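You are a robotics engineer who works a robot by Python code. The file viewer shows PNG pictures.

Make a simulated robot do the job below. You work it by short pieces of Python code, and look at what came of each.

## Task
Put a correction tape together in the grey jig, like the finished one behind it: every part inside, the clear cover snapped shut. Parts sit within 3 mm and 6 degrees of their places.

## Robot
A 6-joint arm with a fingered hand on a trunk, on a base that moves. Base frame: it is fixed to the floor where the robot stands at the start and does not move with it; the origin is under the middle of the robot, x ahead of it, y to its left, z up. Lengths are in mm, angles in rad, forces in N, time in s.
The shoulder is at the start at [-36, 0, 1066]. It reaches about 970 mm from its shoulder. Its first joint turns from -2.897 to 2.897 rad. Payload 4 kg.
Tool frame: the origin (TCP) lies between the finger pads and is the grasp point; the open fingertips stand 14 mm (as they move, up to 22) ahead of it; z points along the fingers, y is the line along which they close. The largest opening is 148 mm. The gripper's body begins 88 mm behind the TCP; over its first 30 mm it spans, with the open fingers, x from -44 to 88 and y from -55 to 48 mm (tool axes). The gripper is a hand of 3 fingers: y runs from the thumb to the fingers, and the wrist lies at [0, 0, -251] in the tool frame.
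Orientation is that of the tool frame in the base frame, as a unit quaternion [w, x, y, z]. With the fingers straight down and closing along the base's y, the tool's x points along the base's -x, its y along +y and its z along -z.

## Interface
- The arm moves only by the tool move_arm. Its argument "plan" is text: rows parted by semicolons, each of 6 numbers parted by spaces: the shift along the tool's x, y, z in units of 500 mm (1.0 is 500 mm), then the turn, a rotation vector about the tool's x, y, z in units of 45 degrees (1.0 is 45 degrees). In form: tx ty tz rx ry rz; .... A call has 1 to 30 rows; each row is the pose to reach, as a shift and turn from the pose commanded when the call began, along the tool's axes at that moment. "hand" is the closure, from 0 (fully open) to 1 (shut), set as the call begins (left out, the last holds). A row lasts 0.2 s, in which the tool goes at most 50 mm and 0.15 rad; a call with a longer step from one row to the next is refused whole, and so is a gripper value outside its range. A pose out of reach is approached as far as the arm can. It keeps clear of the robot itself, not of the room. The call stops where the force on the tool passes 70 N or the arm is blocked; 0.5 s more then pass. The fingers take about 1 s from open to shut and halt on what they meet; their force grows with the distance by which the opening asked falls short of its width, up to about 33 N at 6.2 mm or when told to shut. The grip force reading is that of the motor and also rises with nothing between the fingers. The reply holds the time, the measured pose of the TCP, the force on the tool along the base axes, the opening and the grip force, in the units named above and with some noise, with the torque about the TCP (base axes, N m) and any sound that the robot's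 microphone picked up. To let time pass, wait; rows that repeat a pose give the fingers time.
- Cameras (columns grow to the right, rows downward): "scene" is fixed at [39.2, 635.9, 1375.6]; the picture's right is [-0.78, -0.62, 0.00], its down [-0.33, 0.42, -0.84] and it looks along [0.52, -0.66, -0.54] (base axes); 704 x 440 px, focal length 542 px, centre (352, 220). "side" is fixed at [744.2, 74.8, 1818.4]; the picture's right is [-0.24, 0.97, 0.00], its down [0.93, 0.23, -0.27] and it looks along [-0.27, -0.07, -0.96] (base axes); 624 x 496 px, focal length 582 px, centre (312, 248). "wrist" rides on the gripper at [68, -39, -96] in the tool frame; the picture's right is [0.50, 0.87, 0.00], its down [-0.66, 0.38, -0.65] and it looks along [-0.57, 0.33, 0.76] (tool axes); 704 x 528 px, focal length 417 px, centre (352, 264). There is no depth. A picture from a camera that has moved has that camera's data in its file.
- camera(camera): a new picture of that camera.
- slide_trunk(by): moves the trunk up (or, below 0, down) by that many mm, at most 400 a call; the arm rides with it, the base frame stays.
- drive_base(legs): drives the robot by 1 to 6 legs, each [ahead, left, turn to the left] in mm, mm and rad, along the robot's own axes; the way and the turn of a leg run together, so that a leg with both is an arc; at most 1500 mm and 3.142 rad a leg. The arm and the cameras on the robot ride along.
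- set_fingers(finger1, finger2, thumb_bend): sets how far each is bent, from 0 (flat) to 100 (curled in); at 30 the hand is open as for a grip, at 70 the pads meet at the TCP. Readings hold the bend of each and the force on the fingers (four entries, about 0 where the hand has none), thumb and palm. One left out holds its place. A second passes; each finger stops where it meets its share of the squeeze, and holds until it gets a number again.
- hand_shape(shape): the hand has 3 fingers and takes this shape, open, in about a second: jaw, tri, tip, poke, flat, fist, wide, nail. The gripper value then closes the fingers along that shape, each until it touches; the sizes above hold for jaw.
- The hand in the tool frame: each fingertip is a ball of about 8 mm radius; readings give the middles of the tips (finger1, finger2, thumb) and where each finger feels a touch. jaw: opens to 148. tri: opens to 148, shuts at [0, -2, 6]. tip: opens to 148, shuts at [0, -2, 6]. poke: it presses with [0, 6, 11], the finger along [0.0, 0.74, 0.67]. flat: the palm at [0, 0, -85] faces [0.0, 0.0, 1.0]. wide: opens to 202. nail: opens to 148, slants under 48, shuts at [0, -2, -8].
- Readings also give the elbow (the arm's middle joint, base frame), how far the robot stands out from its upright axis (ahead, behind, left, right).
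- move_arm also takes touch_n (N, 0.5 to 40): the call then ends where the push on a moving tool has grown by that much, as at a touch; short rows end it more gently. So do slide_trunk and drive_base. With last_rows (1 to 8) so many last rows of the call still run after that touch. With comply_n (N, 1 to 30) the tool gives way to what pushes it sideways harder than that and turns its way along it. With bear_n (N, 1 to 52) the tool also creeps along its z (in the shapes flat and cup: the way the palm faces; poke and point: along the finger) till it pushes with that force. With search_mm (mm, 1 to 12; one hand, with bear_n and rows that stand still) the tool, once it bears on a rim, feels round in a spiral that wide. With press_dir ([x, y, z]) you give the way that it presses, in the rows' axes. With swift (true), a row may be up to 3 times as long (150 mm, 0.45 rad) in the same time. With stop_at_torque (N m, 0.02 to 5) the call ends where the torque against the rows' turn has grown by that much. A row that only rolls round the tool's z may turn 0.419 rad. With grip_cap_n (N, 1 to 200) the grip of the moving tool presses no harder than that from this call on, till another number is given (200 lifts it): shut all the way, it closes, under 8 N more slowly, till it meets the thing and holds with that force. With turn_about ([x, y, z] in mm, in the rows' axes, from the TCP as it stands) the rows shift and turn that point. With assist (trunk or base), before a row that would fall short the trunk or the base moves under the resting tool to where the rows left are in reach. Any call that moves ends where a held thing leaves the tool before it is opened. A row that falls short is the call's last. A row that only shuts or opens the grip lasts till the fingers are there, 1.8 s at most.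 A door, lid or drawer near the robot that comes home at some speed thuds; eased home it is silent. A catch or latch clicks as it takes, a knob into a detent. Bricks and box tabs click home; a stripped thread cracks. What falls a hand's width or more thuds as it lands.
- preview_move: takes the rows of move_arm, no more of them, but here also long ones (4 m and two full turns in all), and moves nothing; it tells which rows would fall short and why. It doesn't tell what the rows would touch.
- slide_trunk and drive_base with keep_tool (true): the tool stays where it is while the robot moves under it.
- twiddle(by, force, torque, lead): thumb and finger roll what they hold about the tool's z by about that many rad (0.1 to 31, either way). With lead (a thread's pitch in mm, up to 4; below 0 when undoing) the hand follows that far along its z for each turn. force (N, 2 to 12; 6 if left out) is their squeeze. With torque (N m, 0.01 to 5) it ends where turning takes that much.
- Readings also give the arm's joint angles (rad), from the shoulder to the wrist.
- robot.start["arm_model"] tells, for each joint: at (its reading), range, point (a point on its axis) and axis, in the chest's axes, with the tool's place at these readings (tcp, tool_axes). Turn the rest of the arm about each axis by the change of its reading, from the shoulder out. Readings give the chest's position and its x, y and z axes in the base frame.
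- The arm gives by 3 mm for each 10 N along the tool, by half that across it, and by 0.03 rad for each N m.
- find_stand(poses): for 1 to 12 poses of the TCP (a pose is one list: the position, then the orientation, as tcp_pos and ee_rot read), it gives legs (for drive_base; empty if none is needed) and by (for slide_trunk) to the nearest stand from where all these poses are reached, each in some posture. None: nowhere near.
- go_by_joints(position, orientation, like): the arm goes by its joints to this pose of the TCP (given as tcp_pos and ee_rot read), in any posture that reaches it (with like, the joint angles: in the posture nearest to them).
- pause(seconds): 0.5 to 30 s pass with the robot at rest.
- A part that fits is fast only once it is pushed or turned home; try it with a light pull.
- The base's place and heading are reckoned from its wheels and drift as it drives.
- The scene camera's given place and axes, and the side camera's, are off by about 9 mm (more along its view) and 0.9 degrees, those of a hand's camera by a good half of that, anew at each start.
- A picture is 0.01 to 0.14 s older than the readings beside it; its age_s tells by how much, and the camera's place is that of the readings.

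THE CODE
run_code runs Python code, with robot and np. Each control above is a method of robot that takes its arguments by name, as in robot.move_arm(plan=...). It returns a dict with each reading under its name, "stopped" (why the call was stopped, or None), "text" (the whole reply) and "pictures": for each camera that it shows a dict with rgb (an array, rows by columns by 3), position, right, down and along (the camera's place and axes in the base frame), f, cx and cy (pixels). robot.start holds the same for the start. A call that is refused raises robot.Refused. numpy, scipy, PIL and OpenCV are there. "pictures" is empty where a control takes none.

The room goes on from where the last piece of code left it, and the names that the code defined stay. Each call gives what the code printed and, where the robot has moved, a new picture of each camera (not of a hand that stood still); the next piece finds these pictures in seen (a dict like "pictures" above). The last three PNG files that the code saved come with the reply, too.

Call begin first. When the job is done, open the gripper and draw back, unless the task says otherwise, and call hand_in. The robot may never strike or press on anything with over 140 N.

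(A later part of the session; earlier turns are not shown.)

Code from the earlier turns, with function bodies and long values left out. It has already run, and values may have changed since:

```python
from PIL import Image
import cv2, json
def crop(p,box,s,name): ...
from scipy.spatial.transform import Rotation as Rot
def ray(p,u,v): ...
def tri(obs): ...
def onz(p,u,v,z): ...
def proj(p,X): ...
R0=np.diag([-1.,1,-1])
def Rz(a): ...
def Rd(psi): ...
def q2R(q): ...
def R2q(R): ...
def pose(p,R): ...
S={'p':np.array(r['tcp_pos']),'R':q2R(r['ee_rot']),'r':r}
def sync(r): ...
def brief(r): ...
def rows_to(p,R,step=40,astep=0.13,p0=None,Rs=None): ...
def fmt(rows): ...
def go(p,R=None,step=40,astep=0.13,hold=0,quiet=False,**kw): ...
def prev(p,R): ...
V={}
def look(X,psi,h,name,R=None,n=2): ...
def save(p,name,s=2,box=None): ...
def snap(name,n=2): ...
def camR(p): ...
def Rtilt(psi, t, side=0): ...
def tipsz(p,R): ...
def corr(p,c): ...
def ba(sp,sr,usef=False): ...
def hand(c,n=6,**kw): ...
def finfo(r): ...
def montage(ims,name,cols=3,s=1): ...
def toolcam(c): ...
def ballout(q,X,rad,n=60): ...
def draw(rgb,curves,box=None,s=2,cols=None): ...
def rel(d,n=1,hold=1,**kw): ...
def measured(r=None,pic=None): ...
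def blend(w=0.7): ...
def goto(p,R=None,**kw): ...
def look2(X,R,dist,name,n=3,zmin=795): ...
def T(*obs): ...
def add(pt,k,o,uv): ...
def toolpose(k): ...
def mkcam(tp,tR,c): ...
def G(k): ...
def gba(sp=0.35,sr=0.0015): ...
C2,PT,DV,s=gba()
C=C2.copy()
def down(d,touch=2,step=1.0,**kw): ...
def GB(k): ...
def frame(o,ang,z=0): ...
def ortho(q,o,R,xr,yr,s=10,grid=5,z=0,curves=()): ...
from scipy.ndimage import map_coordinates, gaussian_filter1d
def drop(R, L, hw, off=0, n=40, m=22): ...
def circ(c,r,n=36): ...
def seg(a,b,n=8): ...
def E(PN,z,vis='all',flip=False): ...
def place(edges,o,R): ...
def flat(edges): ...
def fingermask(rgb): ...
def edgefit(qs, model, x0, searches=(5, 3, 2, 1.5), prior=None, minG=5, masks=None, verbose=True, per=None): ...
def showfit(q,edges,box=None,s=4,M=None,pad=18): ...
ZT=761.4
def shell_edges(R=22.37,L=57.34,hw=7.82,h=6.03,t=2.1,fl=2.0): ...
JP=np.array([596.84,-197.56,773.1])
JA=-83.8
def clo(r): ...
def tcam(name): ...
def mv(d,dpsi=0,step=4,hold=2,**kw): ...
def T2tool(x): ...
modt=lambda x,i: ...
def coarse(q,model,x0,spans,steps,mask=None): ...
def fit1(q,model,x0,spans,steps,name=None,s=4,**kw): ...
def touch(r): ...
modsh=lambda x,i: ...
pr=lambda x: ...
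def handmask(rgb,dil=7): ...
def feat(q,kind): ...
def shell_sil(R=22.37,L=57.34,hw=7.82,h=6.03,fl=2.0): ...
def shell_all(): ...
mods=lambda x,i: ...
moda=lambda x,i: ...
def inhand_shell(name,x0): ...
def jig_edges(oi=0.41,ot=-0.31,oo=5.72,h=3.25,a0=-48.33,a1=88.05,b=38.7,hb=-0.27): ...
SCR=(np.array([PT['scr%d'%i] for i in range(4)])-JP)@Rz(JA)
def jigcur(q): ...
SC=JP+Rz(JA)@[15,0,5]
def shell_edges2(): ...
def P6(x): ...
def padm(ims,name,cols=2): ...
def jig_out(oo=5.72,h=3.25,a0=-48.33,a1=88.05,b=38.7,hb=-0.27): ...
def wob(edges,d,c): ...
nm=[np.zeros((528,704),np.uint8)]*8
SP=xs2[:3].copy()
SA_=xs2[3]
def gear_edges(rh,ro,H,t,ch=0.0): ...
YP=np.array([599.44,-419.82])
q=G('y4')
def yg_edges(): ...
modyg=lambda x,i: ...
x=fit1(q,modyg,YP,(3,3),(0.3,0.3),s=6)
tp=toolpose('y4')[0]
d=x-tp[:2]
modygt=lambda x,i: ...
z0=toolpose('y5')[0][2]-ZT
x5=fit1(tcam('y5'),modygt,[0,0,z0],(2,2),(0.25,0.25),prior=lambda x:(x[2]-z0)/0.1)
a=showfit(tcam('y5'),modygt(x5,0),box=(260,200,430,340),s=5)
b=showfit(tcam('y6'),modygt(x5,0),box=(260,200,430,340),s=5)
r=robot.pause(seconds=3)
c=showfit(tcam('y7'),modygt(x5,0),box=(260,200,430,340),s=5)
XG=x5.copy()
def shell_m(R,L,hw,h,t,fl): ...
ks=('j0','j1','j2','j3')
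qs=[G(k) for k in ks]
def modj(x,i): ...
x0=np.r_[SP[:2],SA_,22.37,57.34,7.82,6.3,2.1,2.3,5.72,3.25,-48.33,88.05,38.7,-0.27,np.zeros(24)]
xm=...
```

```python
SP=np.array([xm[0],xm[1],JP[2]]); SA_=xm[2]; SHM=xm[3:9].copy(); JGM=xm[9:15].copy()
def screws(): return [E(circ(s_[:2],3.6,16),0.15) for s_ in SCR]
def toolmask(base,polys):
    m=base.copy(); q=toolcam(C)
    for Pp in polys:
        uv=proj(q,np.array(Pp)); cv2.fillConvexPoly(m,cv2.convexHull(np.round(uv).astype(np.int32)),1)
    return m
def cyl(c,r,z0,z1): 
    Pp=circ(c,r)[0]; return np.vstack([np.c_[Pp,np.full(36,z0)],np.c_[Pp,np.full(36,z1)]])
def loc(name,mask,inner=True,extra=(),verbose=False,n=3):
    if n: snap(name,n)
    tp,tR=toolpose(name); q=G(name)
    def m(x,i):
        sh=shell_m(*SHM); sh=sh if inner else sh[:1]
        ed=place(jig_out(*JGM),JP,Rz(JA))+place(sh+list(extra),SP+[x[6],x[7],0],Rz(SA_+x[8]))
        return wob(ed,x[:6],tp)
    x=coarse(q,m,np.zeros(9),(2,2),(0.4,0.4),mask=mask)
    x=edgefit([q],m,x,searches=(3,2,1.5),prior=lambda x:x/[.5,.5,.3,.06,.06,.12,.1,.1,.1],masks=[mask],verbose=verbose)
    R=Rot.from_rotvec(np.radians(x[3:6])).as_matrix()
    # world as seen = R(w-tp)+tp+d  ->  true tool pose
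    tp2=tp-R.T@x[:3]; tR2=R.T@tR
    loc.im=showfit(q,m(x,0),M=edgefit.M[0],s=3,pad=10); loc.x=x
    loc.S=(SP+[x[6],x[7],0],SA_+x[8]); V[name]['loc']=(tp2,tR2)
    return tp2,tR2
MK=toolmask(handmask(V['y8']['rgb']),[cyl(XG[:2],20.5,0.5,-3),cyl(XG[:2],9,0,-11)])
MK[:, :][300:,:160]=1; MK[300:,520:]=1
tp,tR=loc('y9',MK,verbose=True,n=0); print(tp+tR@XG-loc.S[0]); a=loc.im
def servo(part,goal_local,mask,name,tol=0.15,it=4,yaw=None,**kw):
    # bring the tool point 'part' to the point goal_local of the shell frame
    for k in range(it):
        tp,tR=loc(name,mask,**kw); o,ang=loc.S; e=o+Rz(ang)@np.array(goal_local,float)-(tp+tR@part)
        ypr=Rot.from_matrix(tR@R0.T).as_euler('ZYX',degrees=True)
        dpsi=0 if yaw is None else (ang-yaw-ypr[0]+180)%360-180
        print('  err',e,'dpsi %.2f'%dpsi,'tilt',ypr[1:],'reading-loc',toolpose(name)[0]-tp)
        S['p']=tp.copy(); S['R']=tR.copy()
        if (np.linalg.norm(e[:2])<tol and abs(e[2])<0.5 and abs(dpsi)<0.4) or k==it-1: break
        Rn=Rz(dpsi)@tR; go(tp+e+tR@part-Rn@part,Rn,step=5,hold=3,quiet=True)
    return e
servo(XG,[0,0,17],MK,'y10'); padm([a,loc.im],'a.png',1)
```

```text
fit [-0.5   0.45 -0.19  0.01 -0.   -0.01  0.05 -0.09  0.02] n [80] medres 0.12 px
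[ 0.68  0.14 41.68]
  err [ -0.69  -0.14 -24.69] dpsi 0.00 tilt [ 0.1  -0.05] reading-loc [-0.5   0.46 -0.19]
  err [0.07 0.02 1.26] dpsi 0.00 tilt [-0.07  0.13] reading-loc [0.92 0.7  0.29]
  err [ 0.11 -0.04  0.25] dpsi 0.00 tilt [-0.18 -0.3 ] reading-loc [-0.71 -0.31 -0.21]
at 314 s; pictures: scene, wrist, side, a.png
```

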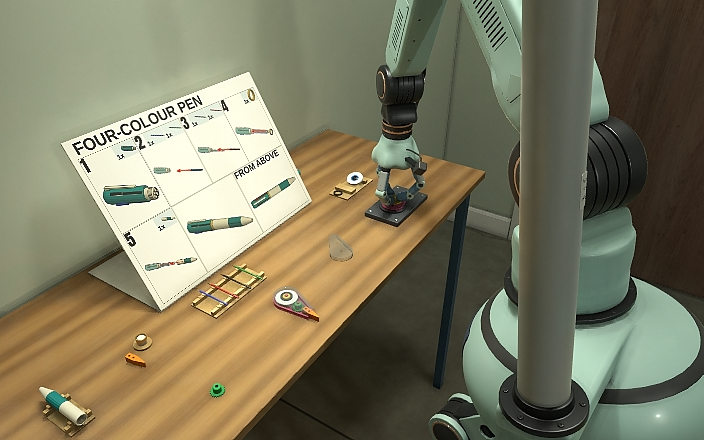

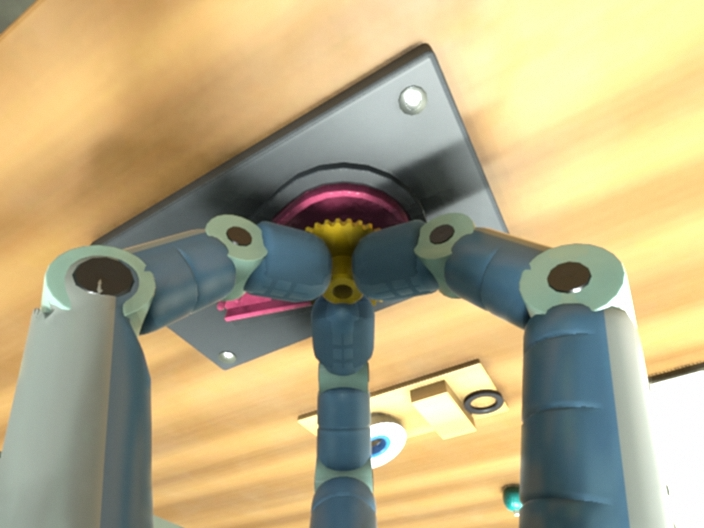

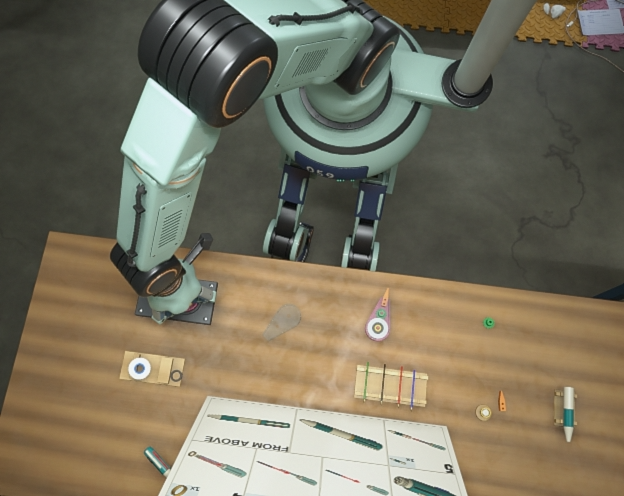

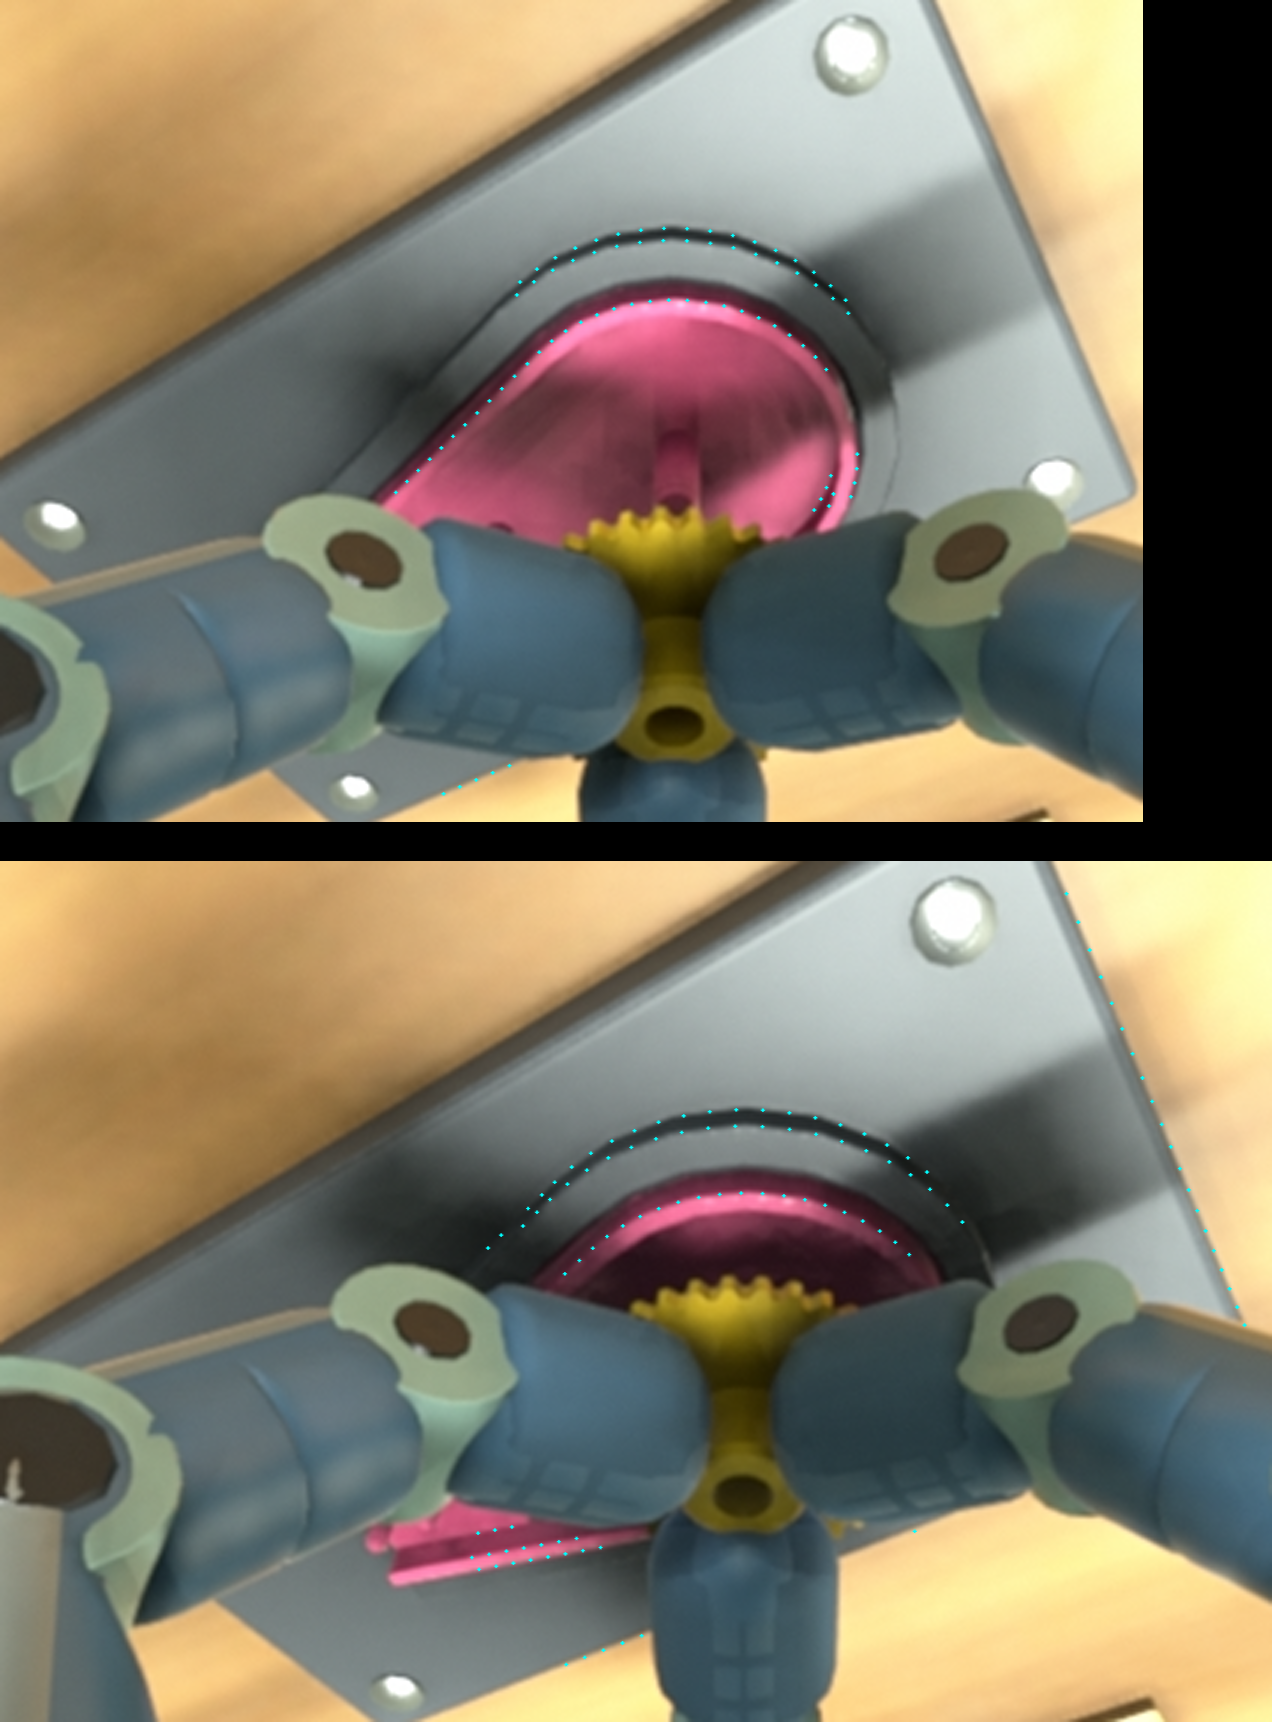

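```python
xg=edgefit([tcam('y10')],modygt,XG,searches=(2,1.5),prior=lambda x:(x[2]-XG[2])/0.05)
d=-S['R']@(xg-XG); print(d); XG=xg
if np.linalg.norm(d[:2])>0.15: mv([d[0],d[1],0])
r=down(13.5,1.5,0.5); touch(r)
tp,tR=loc('y11',MK,inner=False); print(Rz(SA_).T@(tp+tR@XG-loc.S[0]))
save(V['y11'],'a.png',4,(200,170,500,370))
```

```text
fit [-0.31 -0.38 -0.08] n [46] medres 0.36 px
[ 0.04  0.35 -0.01]
t 314.7 p [597.9, -197.0, 789.2] ypr [-54.    0.1  -0.1] F [0.5, 0.1, 0.8] w 10.1 gf 4.3 ff [2.6, 2.4, 0.0, 0.0, 2.3, 0.0] stop None ['touch: [[6.6, 2.2, -8.5], [-5.0, 3.3, -7.3], [-0.8, -6.4, -7.7]]']
t 321.1 p [596.3, -197.2, 776.0] ypr [-54.    0.1  -0.1] F [-0.2, -0.6, 0.4] w 10.1 gf 3.9 ff [3.8, 2.9, 0.1, 0.0, 2.6, 0.0] stop stopped in row 27: the force on the tool changed by as much as was asked; the commanded pose now lies on the row's line, as far along as the tool got ['touch: [[10.1, 3.2, -6.3], [-6.7, 3.5, -7.5], [-1.2, -6.7, -7.9]]', "stopped in row 27: the force on the tool changed by as much as was asked; the commanded pose now lies on the row's line, as far along as the tool got"]
['touch: [[10.1, 3.2, -6.3], [-6.7, 3.5, -7.5], [-1.2, -6.7, -7.9]]']
[-0.14  0.49  3.44]
at 321 s; pictures: scene, wrist, side, a.png
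```

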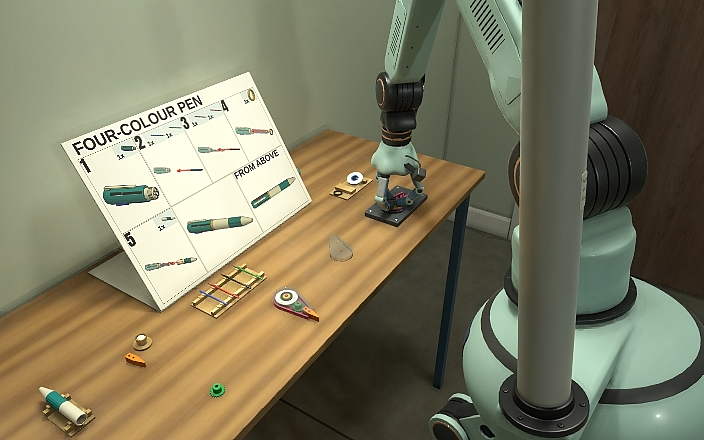

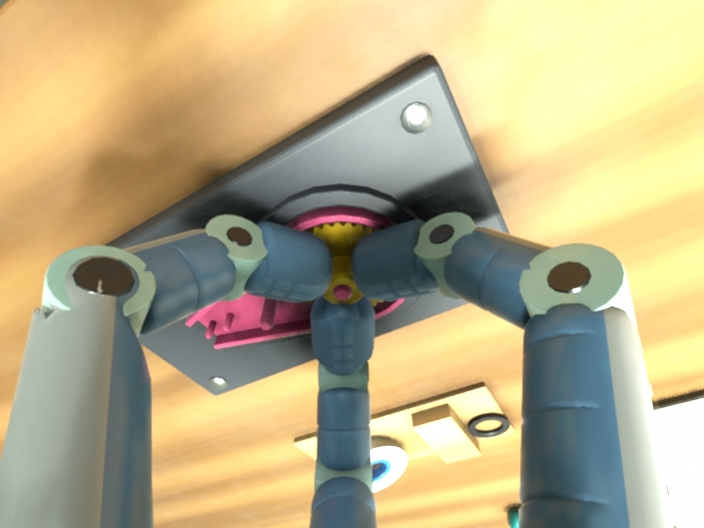

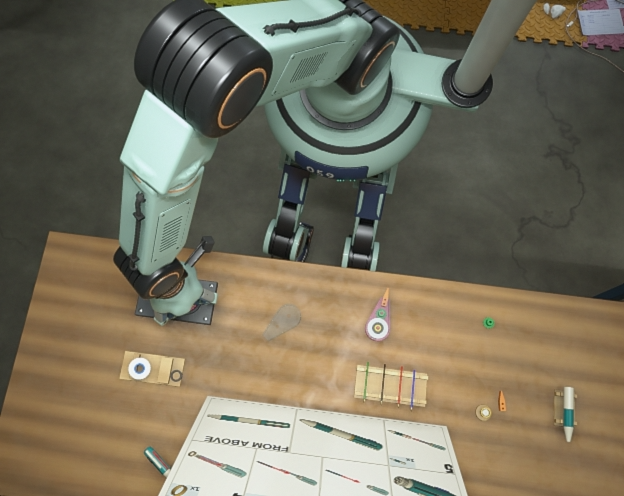

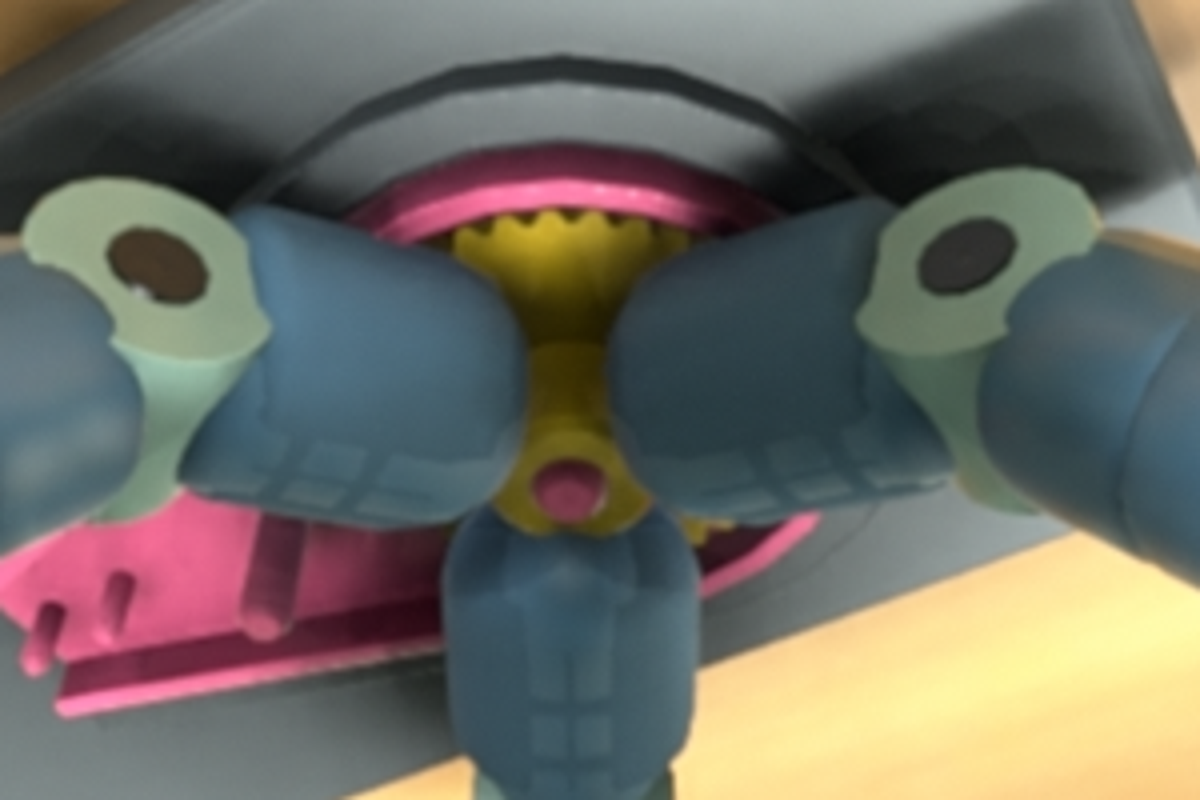

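```python
mv([0,0,1.2])
r=hand(clo(15),n=4); brief(r)
mv([0,0,25],step=4)
goto([SP[0],SP[1]+10,830],Rd(-54),step=10)
hand(clo(60),n=5)
p=look2(SC,Rd(-30),58,'k0',zmin=800); save(p,'a.png',4,(200,170,500,370))
```

```text
t 321.8 p [596.7, -196.8, 777.0] ypr [-54.    0.1  -0.1] F [-0.1, -0.2, -0.5] w 10.0 gf 4.1 ff [2.5, 2.5, 0.0, 0.0, 2.5, 0.0] stop None ['touch: [[6.9, 2.6, -8.0], [-4.0, 2.7, -8.1], [-1.0, -7.1, -7.8]]']
t 322.8 p [596.7, -196.8, 777.1] ypr [-54.    0.1  -0.1] F [-0.9, -0.5, 0.2] w 14.1 gf 0.1 ff [0.1, 0.1, 0.1, 0.0, 0.1, 0.0] stop None []
t 324.8 p [596.6, -198.3, 802.0] ypr [-54.    0.1  -0.1] F [-0.1, -0.6, 0.9] w 14.3 gf 0.1 ff [0.0, 0.0, 0.1, 0.0, 0.1, 0.0] stop None []
t 326.7 p [596.7, -187.3, 830.1] ypr [-53.9   0.1  -0.1] F [1.1, 0.9, 0.2] w 14.3 gf 0.0 ff [0.0, 0.1, 0.0, 0.0, 0.0, 0.1] stop None []
t 330.0 p [566.3, -214.3, 819.3] ypr [-29.9   0.1  -0.1] F [-0.8, 1.2, 0.3] w 100.6 gf 0.1 ff [0.1, 0.0, 0.0, 0.1, 0.0, 0.0] stop None []
at 330 s; pictures: scene, wrist, side, a.png
```

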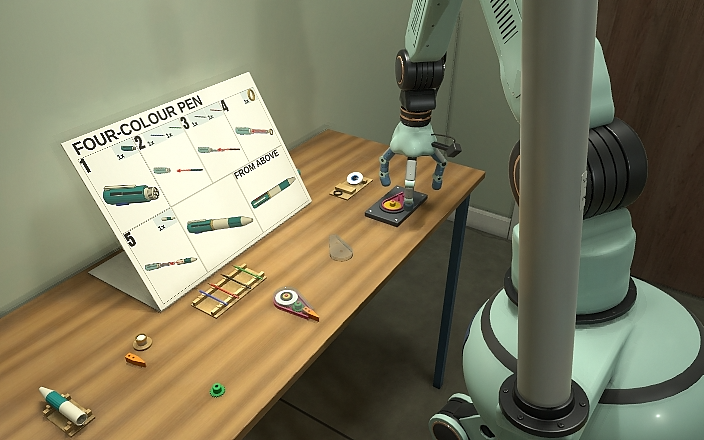

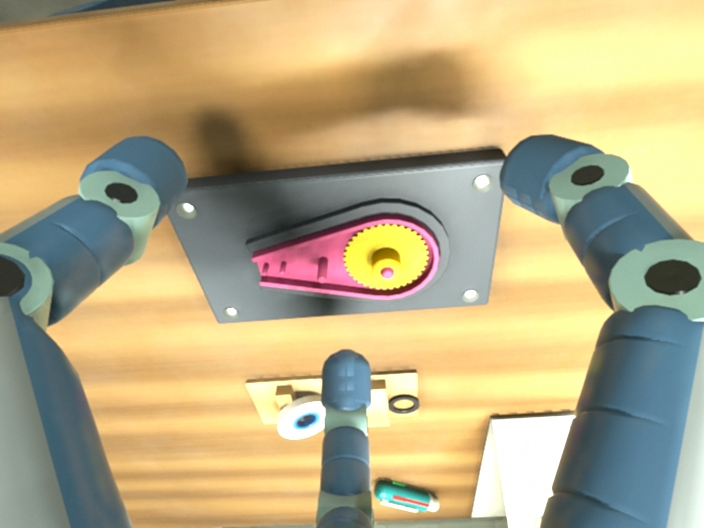

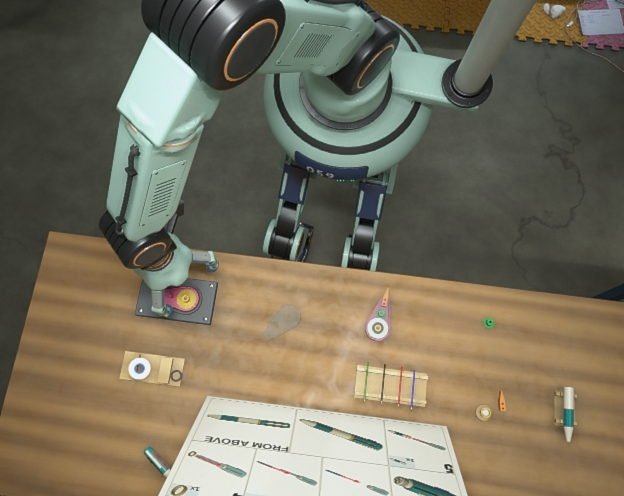

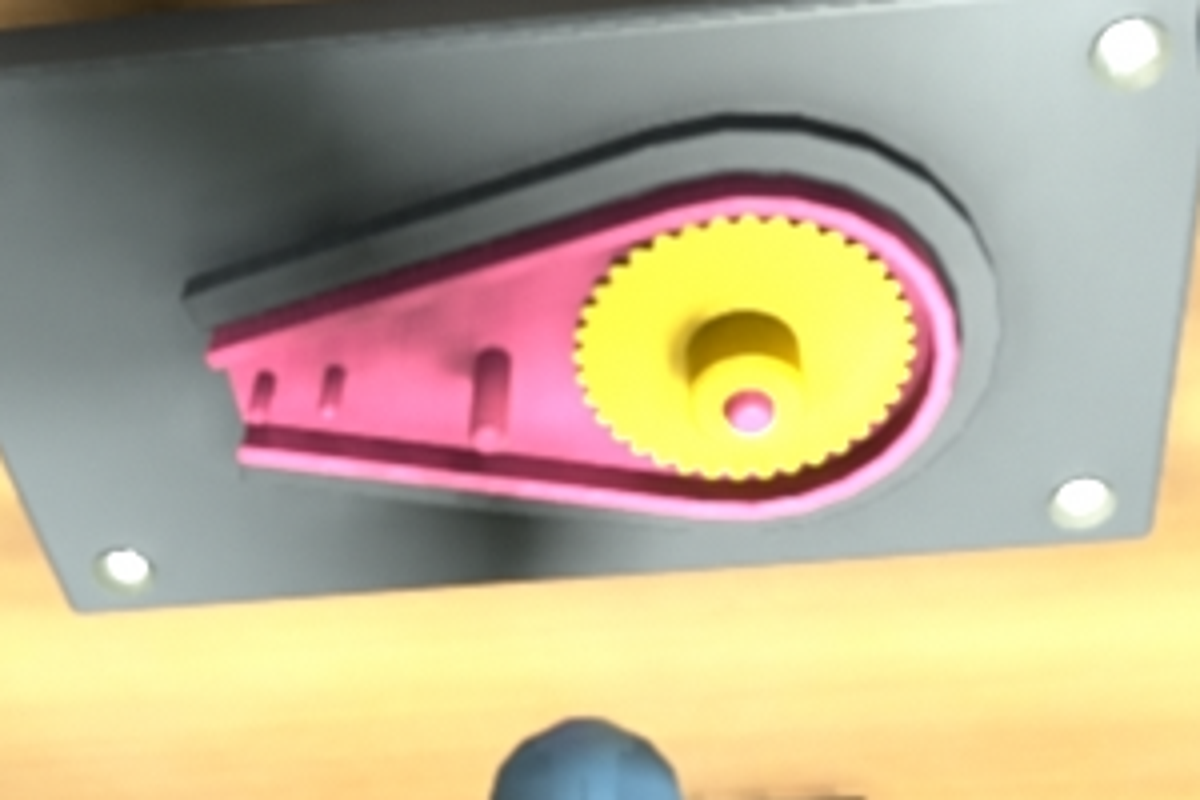

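```python
def GL(name):
    q=mkcam(*V[name]['loc'],C); q['rgb']=V[name]['rgb']; return q
def teeth(q,o,R,z,rr=(15,22),kind='yellow',Ns=range(14,50),mask=None):
    th=np.radians(np.arange(0,360,0.5)); rs=np.arange(rr[0],rr[1],0.1)
    Pw=o+(rs[None,:,None]*np.stack([np.cos(th),np.sin(th),0*th],1)[:,None,:]+[0,0,z])@R.T
    uv=proj(q,Pw).astype(np.float32)-0.5; im=cv2.remap(q['rgb'],uv[...,0],uv[...,1],cv2.INTER_CUBIC).astype(float)
    f=(im[...,1]-im[...,2]) if kind=='yellow' else (im[...,1]-im[...,0])
    sg=f.mean(1); w=np.ones(len(th)) if mask is None else 1-(cv2.remap(mask,uv[...,0],uv[...,1],cv2.INTER_NEAREST).max(1))
    sg=sg-gaussian_filter1d(sg*w,20,mode='wrap')/np.maximum(gaussian_filter1d(w*1.,20,mode='wrap'),1e-3); sg*=w
    A={N:(sg*np.exp(1j*N*th)).sum()/w.sum() for N in Ns}; N=max(A,key=lambda k:abs(A[k]))
    return N,round(np.degrees(np.angle(A[N]))/N,2),round(abs(A[N]),1)
m0=fingermask(V['k0']['rgb'])*0
p=look2(SC,Rtilt(-30,28),85,'k1',zmin=795)
for k in ('k0','k1'):
    loc(k,m0,inner=False,n=0,verbose=True)
qs=[GL('k0'),GL('k1')]
mod=lambda x,i: place(yg_edges()[1:],np.array(x[:3]),np.eye(3))
x=edgefit(qs,mod,SP+[0,0,2.3],searches=(2,1.5)); print('yellow in shell',Rz(SA_).T@(x-SP))
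for q in qs: print(teeth(q,SP,Rz(SA_),3.8,(17.6,19)))
print(teeth(GB('g0'),np.array([*PT['green'][:2],ZT]),np.eye(3),1.3,(9.2,10.6),'green'),teeth(GB('y3'),np.array([*YP,ZT]),np.eye(3),1.3,(17.6,19)))
padm([ortho(qs[1],SP,Rz(SA_),(-25,62),(-25,25),12,z=3.8),ortho(GB('g0'),np.array([*PT['green'][:2],ZT]),np.eye(3),(-25,25),(-15,15),12,z=1.3)],'a.png',1)
```

```text
t 332.3 p [584.5, -214.4, 855.2] ypr [-33.1  24.3 -14.9] F [0.2, -0.1, 0.0] w 100.7 gf 0.1 ff [0.1, 0.1, 0.0, 0.0, 0.0, 0.1] stop None []
fit [-0.11  0.47  0.26  0.13 -0.07 -0.05  0.14  0.12  0.14] n [219] medres 0.12 px
fit [-0.24  0.42  0.74  0.04  0.01 -0.01 -0.07 -0.29  0.06] n [119] medres 0.11 px
fit [ 597.62 -197.24  775.31] n [32, 19] medres 0.20 px
yellow in shell [0.08 0.8  2.21]
(36, np.float64(-4.39), np.float64(9.6))
(36, np.float64(-4.12), np.float64(7.4))
(20, np.float64(6.82), np.float64(4.5)) (36, np.float64(3.36), np.float64(4.7))
at 332 s; pictures: scene, wrist, side, a.png
```

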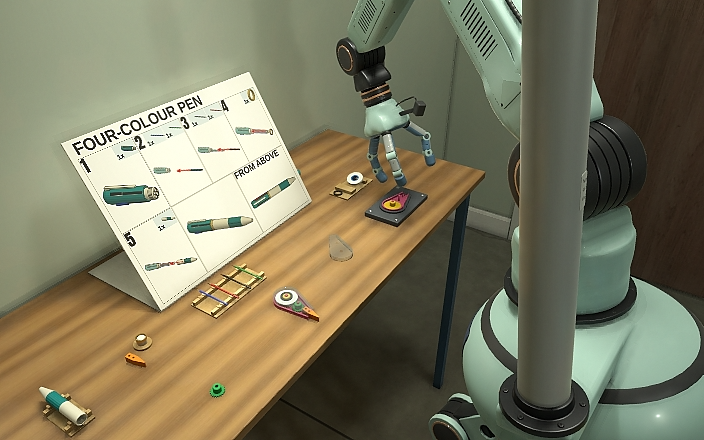

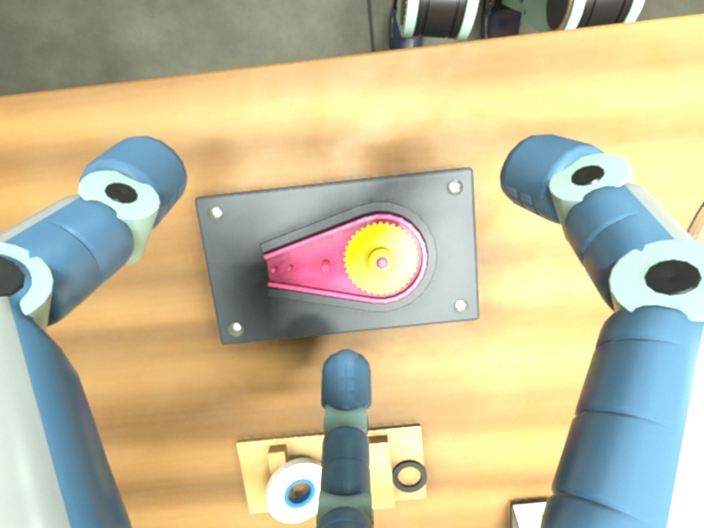

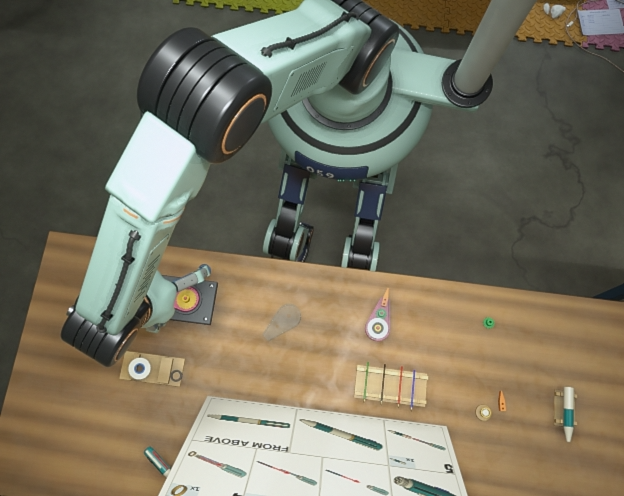

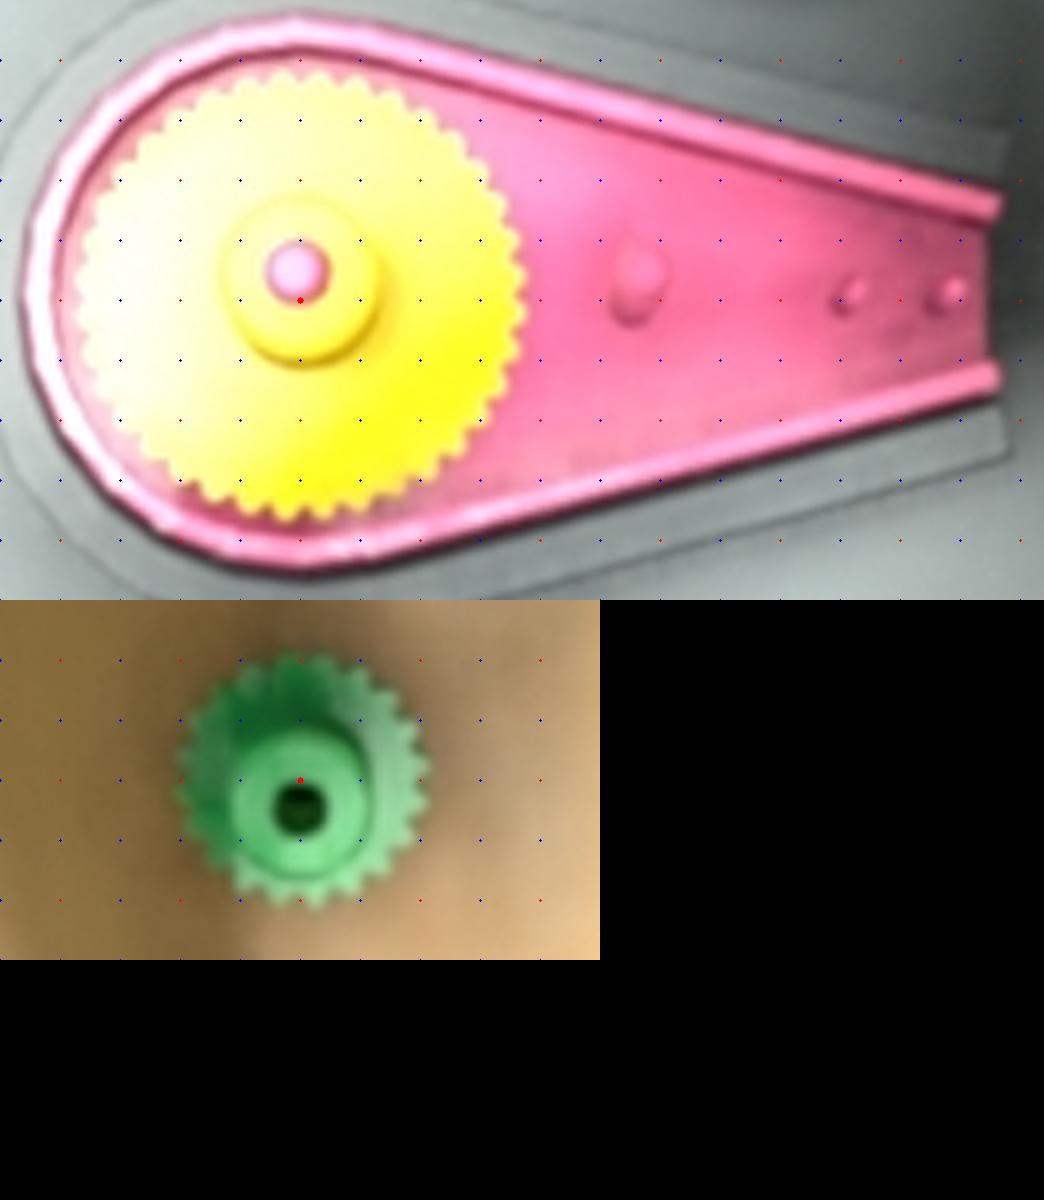

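```python
goto([580,-100,870],Rd(-70),hand=clo(18))
GP=np.array([510.16,348.47])
goto([*GP,830],Rd(-112))
goto([*GP,783],Rd(-112),step=15)
p=snap('g3',3); q=G('g3')
def gg_edges(): return [E(circ((0,0),2.1,24),9.7),E(circ((0,0),5.7,36),1.3,'front'),E(circ((0,0),5.5,36),9.4,'back')]
modgg=lambda x,i: place(gg_edges(),np.array([x[0],x[1],ZT]),np.eye(3))
x=fit1(q,modgg,GP,(3,3),(0.3,0.3),s=6); tp=toolpose('g3')[0]; print(x-tp[:2],tp)
print(teeth(q,np.array([*x,ZT]),np.eye(3),1.3,(9.2,10.6),'green',mask=fingermask(q['rgb'])))
Image.fromarray(showfit(q,modgg(x,0),pad=50,s=6)).save('a.png')
```

```text
t 335.2 p [581.1, -99.5, 869.4] ypr [-70.    0.3  -0. ] F [-0.2, 0.5, -1.0] w 20.4 gf 0.1 ff [0.0, 0.0, 0.0, 0.0, 0.0, 0.0] stop None []
t 338.8 p [510.1, 348.6, 830.2] ypr [-112.3    0.4    0. ] F [-0.2, 0.2, 0.5] w 20.4 gf 0.0 ff [0.1, 0.0, 0.0, 0.1, 0.0, 0.1] stop None []
t 340.9 p [510.1, 349.6, 783.3] ypr [-112.2   -0.2   -0.1] F [0.1, -0.6, 0.4] w 20.4 gf 0.0 ff [0.0, 0.0, 0.0, 0.0, 0.1, 0.2] stop None []
fit [510.39 349.33] n [55] medres 0.51 px
[-0.05 -0.32] [510.44 349.65 783.1 ]
(20, np.float64(6.25), np.float64(4.0))
at 341 s; pictures: scene, wrist, side, a.png
```

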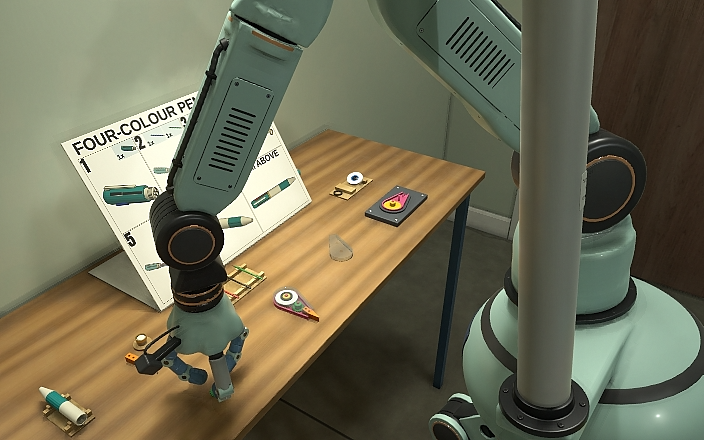

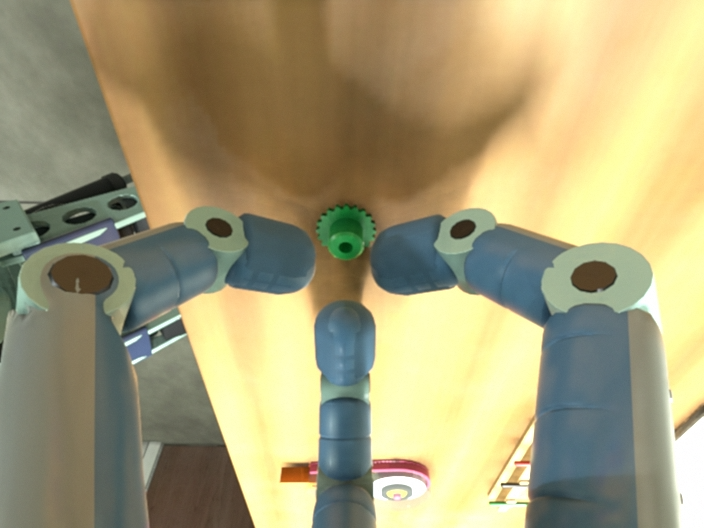

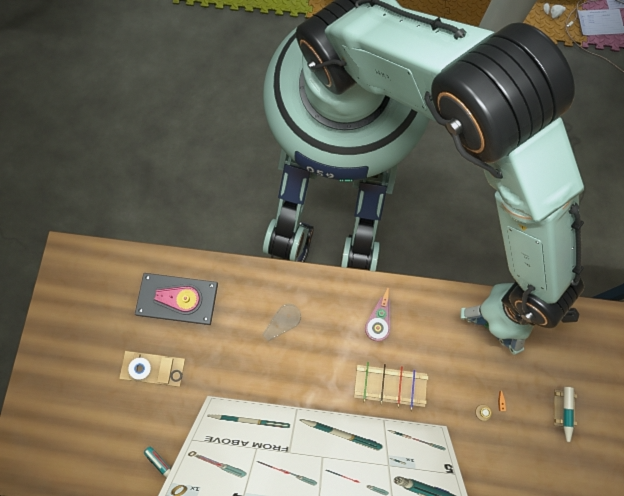

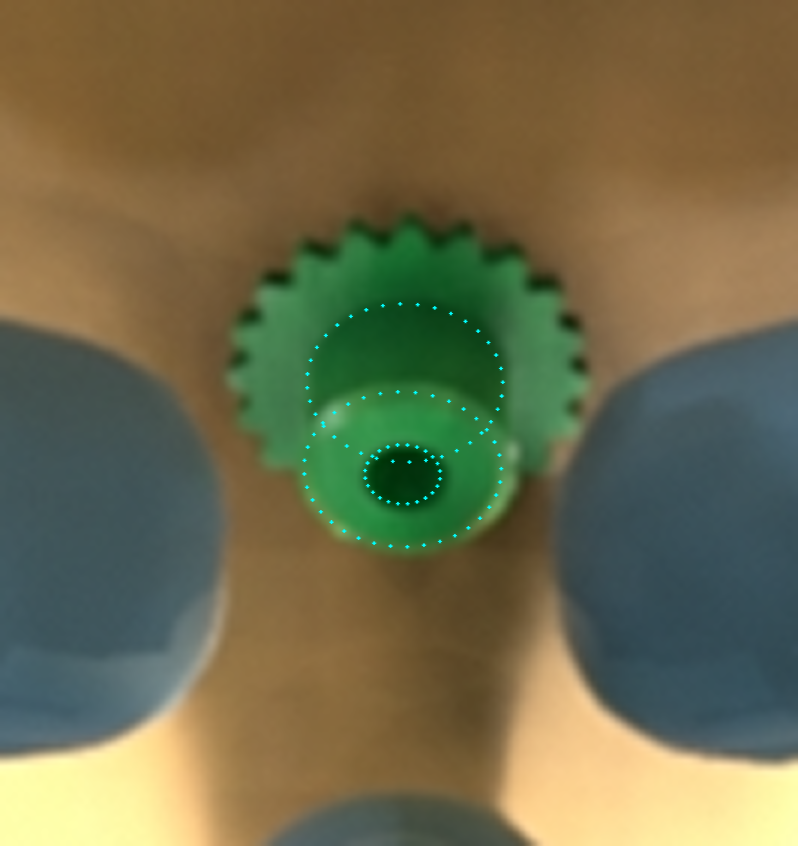

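```python
def gg_edges(): return [E(circ((0,0),2.25,24),9.7),E(circ((0,0),6.0,36),1.3,'front'),E(circ((0,0),5.9,36),9.4,'both')]
x=fit1(q,modgg,x,(1,1),(0.2,0.2),s=6)
d=x-tp[:2]; S['p']=tp.copy()
mv([d[0],d[1],-17],step=4,hold=0)
r=down(9,1.5,0.5); touch(r)
mv([0,0,1.4])
r=hand(1.0,n=7,grip_cap_n=4); brief(r); finfo(r)
modggt=lambda x,i: place(gg_edges(),np.array(x[:3]),R0)
p=snap('g5',3); z0=toolpose('g5')[0][2]-ZT; print(z0)
x5=fit1(tcam('g5'),modggt,[0,0,z0],(1.5,1.5),(0.25,0.25),prior=lambda x:(x[2]-z0)/0.1); a=showfit(tcam('g5'),modggt(x5,0),box=(280,210,410,330),s=6)
r=mv([0,0,6],step=2); finfo(r)
r=robot.pause(seconds=2); S['r']=r; finfo(r); touch(r)
p=snap('g7',3); c=showfit(tcam('g7'),modggt(x5,0),box=(280,210,410,330),s=6)
padm([a,c],'a.png',2)
```

```text
fit [510.65 349.35] n [69] medres 0.33 px
t 342.3 p [510.2, 349.0, 765.5] ypr [-112.2   -0.2   -0.1] F [0.2, 0.5, 0.7] w 20.4 gf 0.1 ff [0.0, 0.0, 0.0, 0.1, 0.1, 0.0] stop None []
t 345.8 p [510.5, 347.6, 760.5] ypr [-112.2   -0.2   -0.1] F [0.0, 0.7, -0.1] w 20.3 gf 0.0 ff [0.6, 0.0, 0.0, 0.0, 0.1, 0.0] stop stopped in row 15: the force on the tool changed by as much as was asked; the commanded pose now lies on the row's line, as far along as the tool got ['touch: [[15.8, 9.2, 0.4], -, -]', "stopped in row 15: the force on the tool changed by as much as was asked; the commanded pose now lies on the row's line, as far along as the tool got"]
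['touch: [[15.8, 9.2, 0.4], -, -]']
t 346.4 p [510.4, 349.0, 760.8] ypr [-112.2   -0.2   -0.1] F [0.4, 0.6, 0.3] w 20.3 gf 0.1 ff [0.1, 0.0, 0.0, 0.0, 0.0, 0.1] stop None []
t 348.4 p [510.4, 349.0, 760.8] ypr [-112.2   -0.2   -0.1] F [-0.5, -0.4, -0.4] w 12.9 gf 3.9 ff [3.5, 4.0, 0.0, 0.1, 3.6, 0.0] stop None ['touch: [[8.3, 5.3, -1.3], [-8.3, 5.3, -1.1], [-1.2, -9.2, -1.0]]']
nail w 12.9 gf 3.9 bend [72.0, 71.0, 60.0] tips [[12.6, 6.8, -7.6], [-12.0, 6.9, -7.5], [0.3, -14.7, -8.7]] [3.5, 4.0, 0.0, 0.1, 3.6, 0.0]
-0.9372533544552653
fit [-0.81 -0.05 -1.01] n [58] medres 0.34 px
t 349.9 p [510.5, 348.8, 767.5] ypr [-112.2   -0.2   -0.1] F [0.7, 0.5, 0.9] w 12.9 gf 3.5 ff [3.1, 4.1, 0.0, 0.0, 3.2, 0.0] stop None ['touch: [[8.3, 4.1, -1.5], [-8.1, 4.2, -1.0], [-0.9, -9.8, -1.0]]']
nail w 12.9 gf 3.5 bend [72.0, 71.0, 60.0] tips [[12.6, 6.8, -7.6], [-12.0, 6.9, -7.5], [0.3, -14.7, -8.7]] [3.1, 4.1, 0.0, 0.0, 3.2, 0.0]
nail w 13.0 gf 4.0 bend [72.0, 72.0, 60.0] tips [[12.6, 6.8, -7.6], [-12.0, 6.9, -7.5], [0.3, -14.7, -8.7]] [2.3, 3.3, 0.0, 0.1, 3.6, 0.0]
['touch: [[7.5, 5.9, -1.3], [-8.6, 4.0, -0.9], [0.5, -10.3, -0.8]]']
at 352 s; pictures: scene, wrist, side, a.png
```

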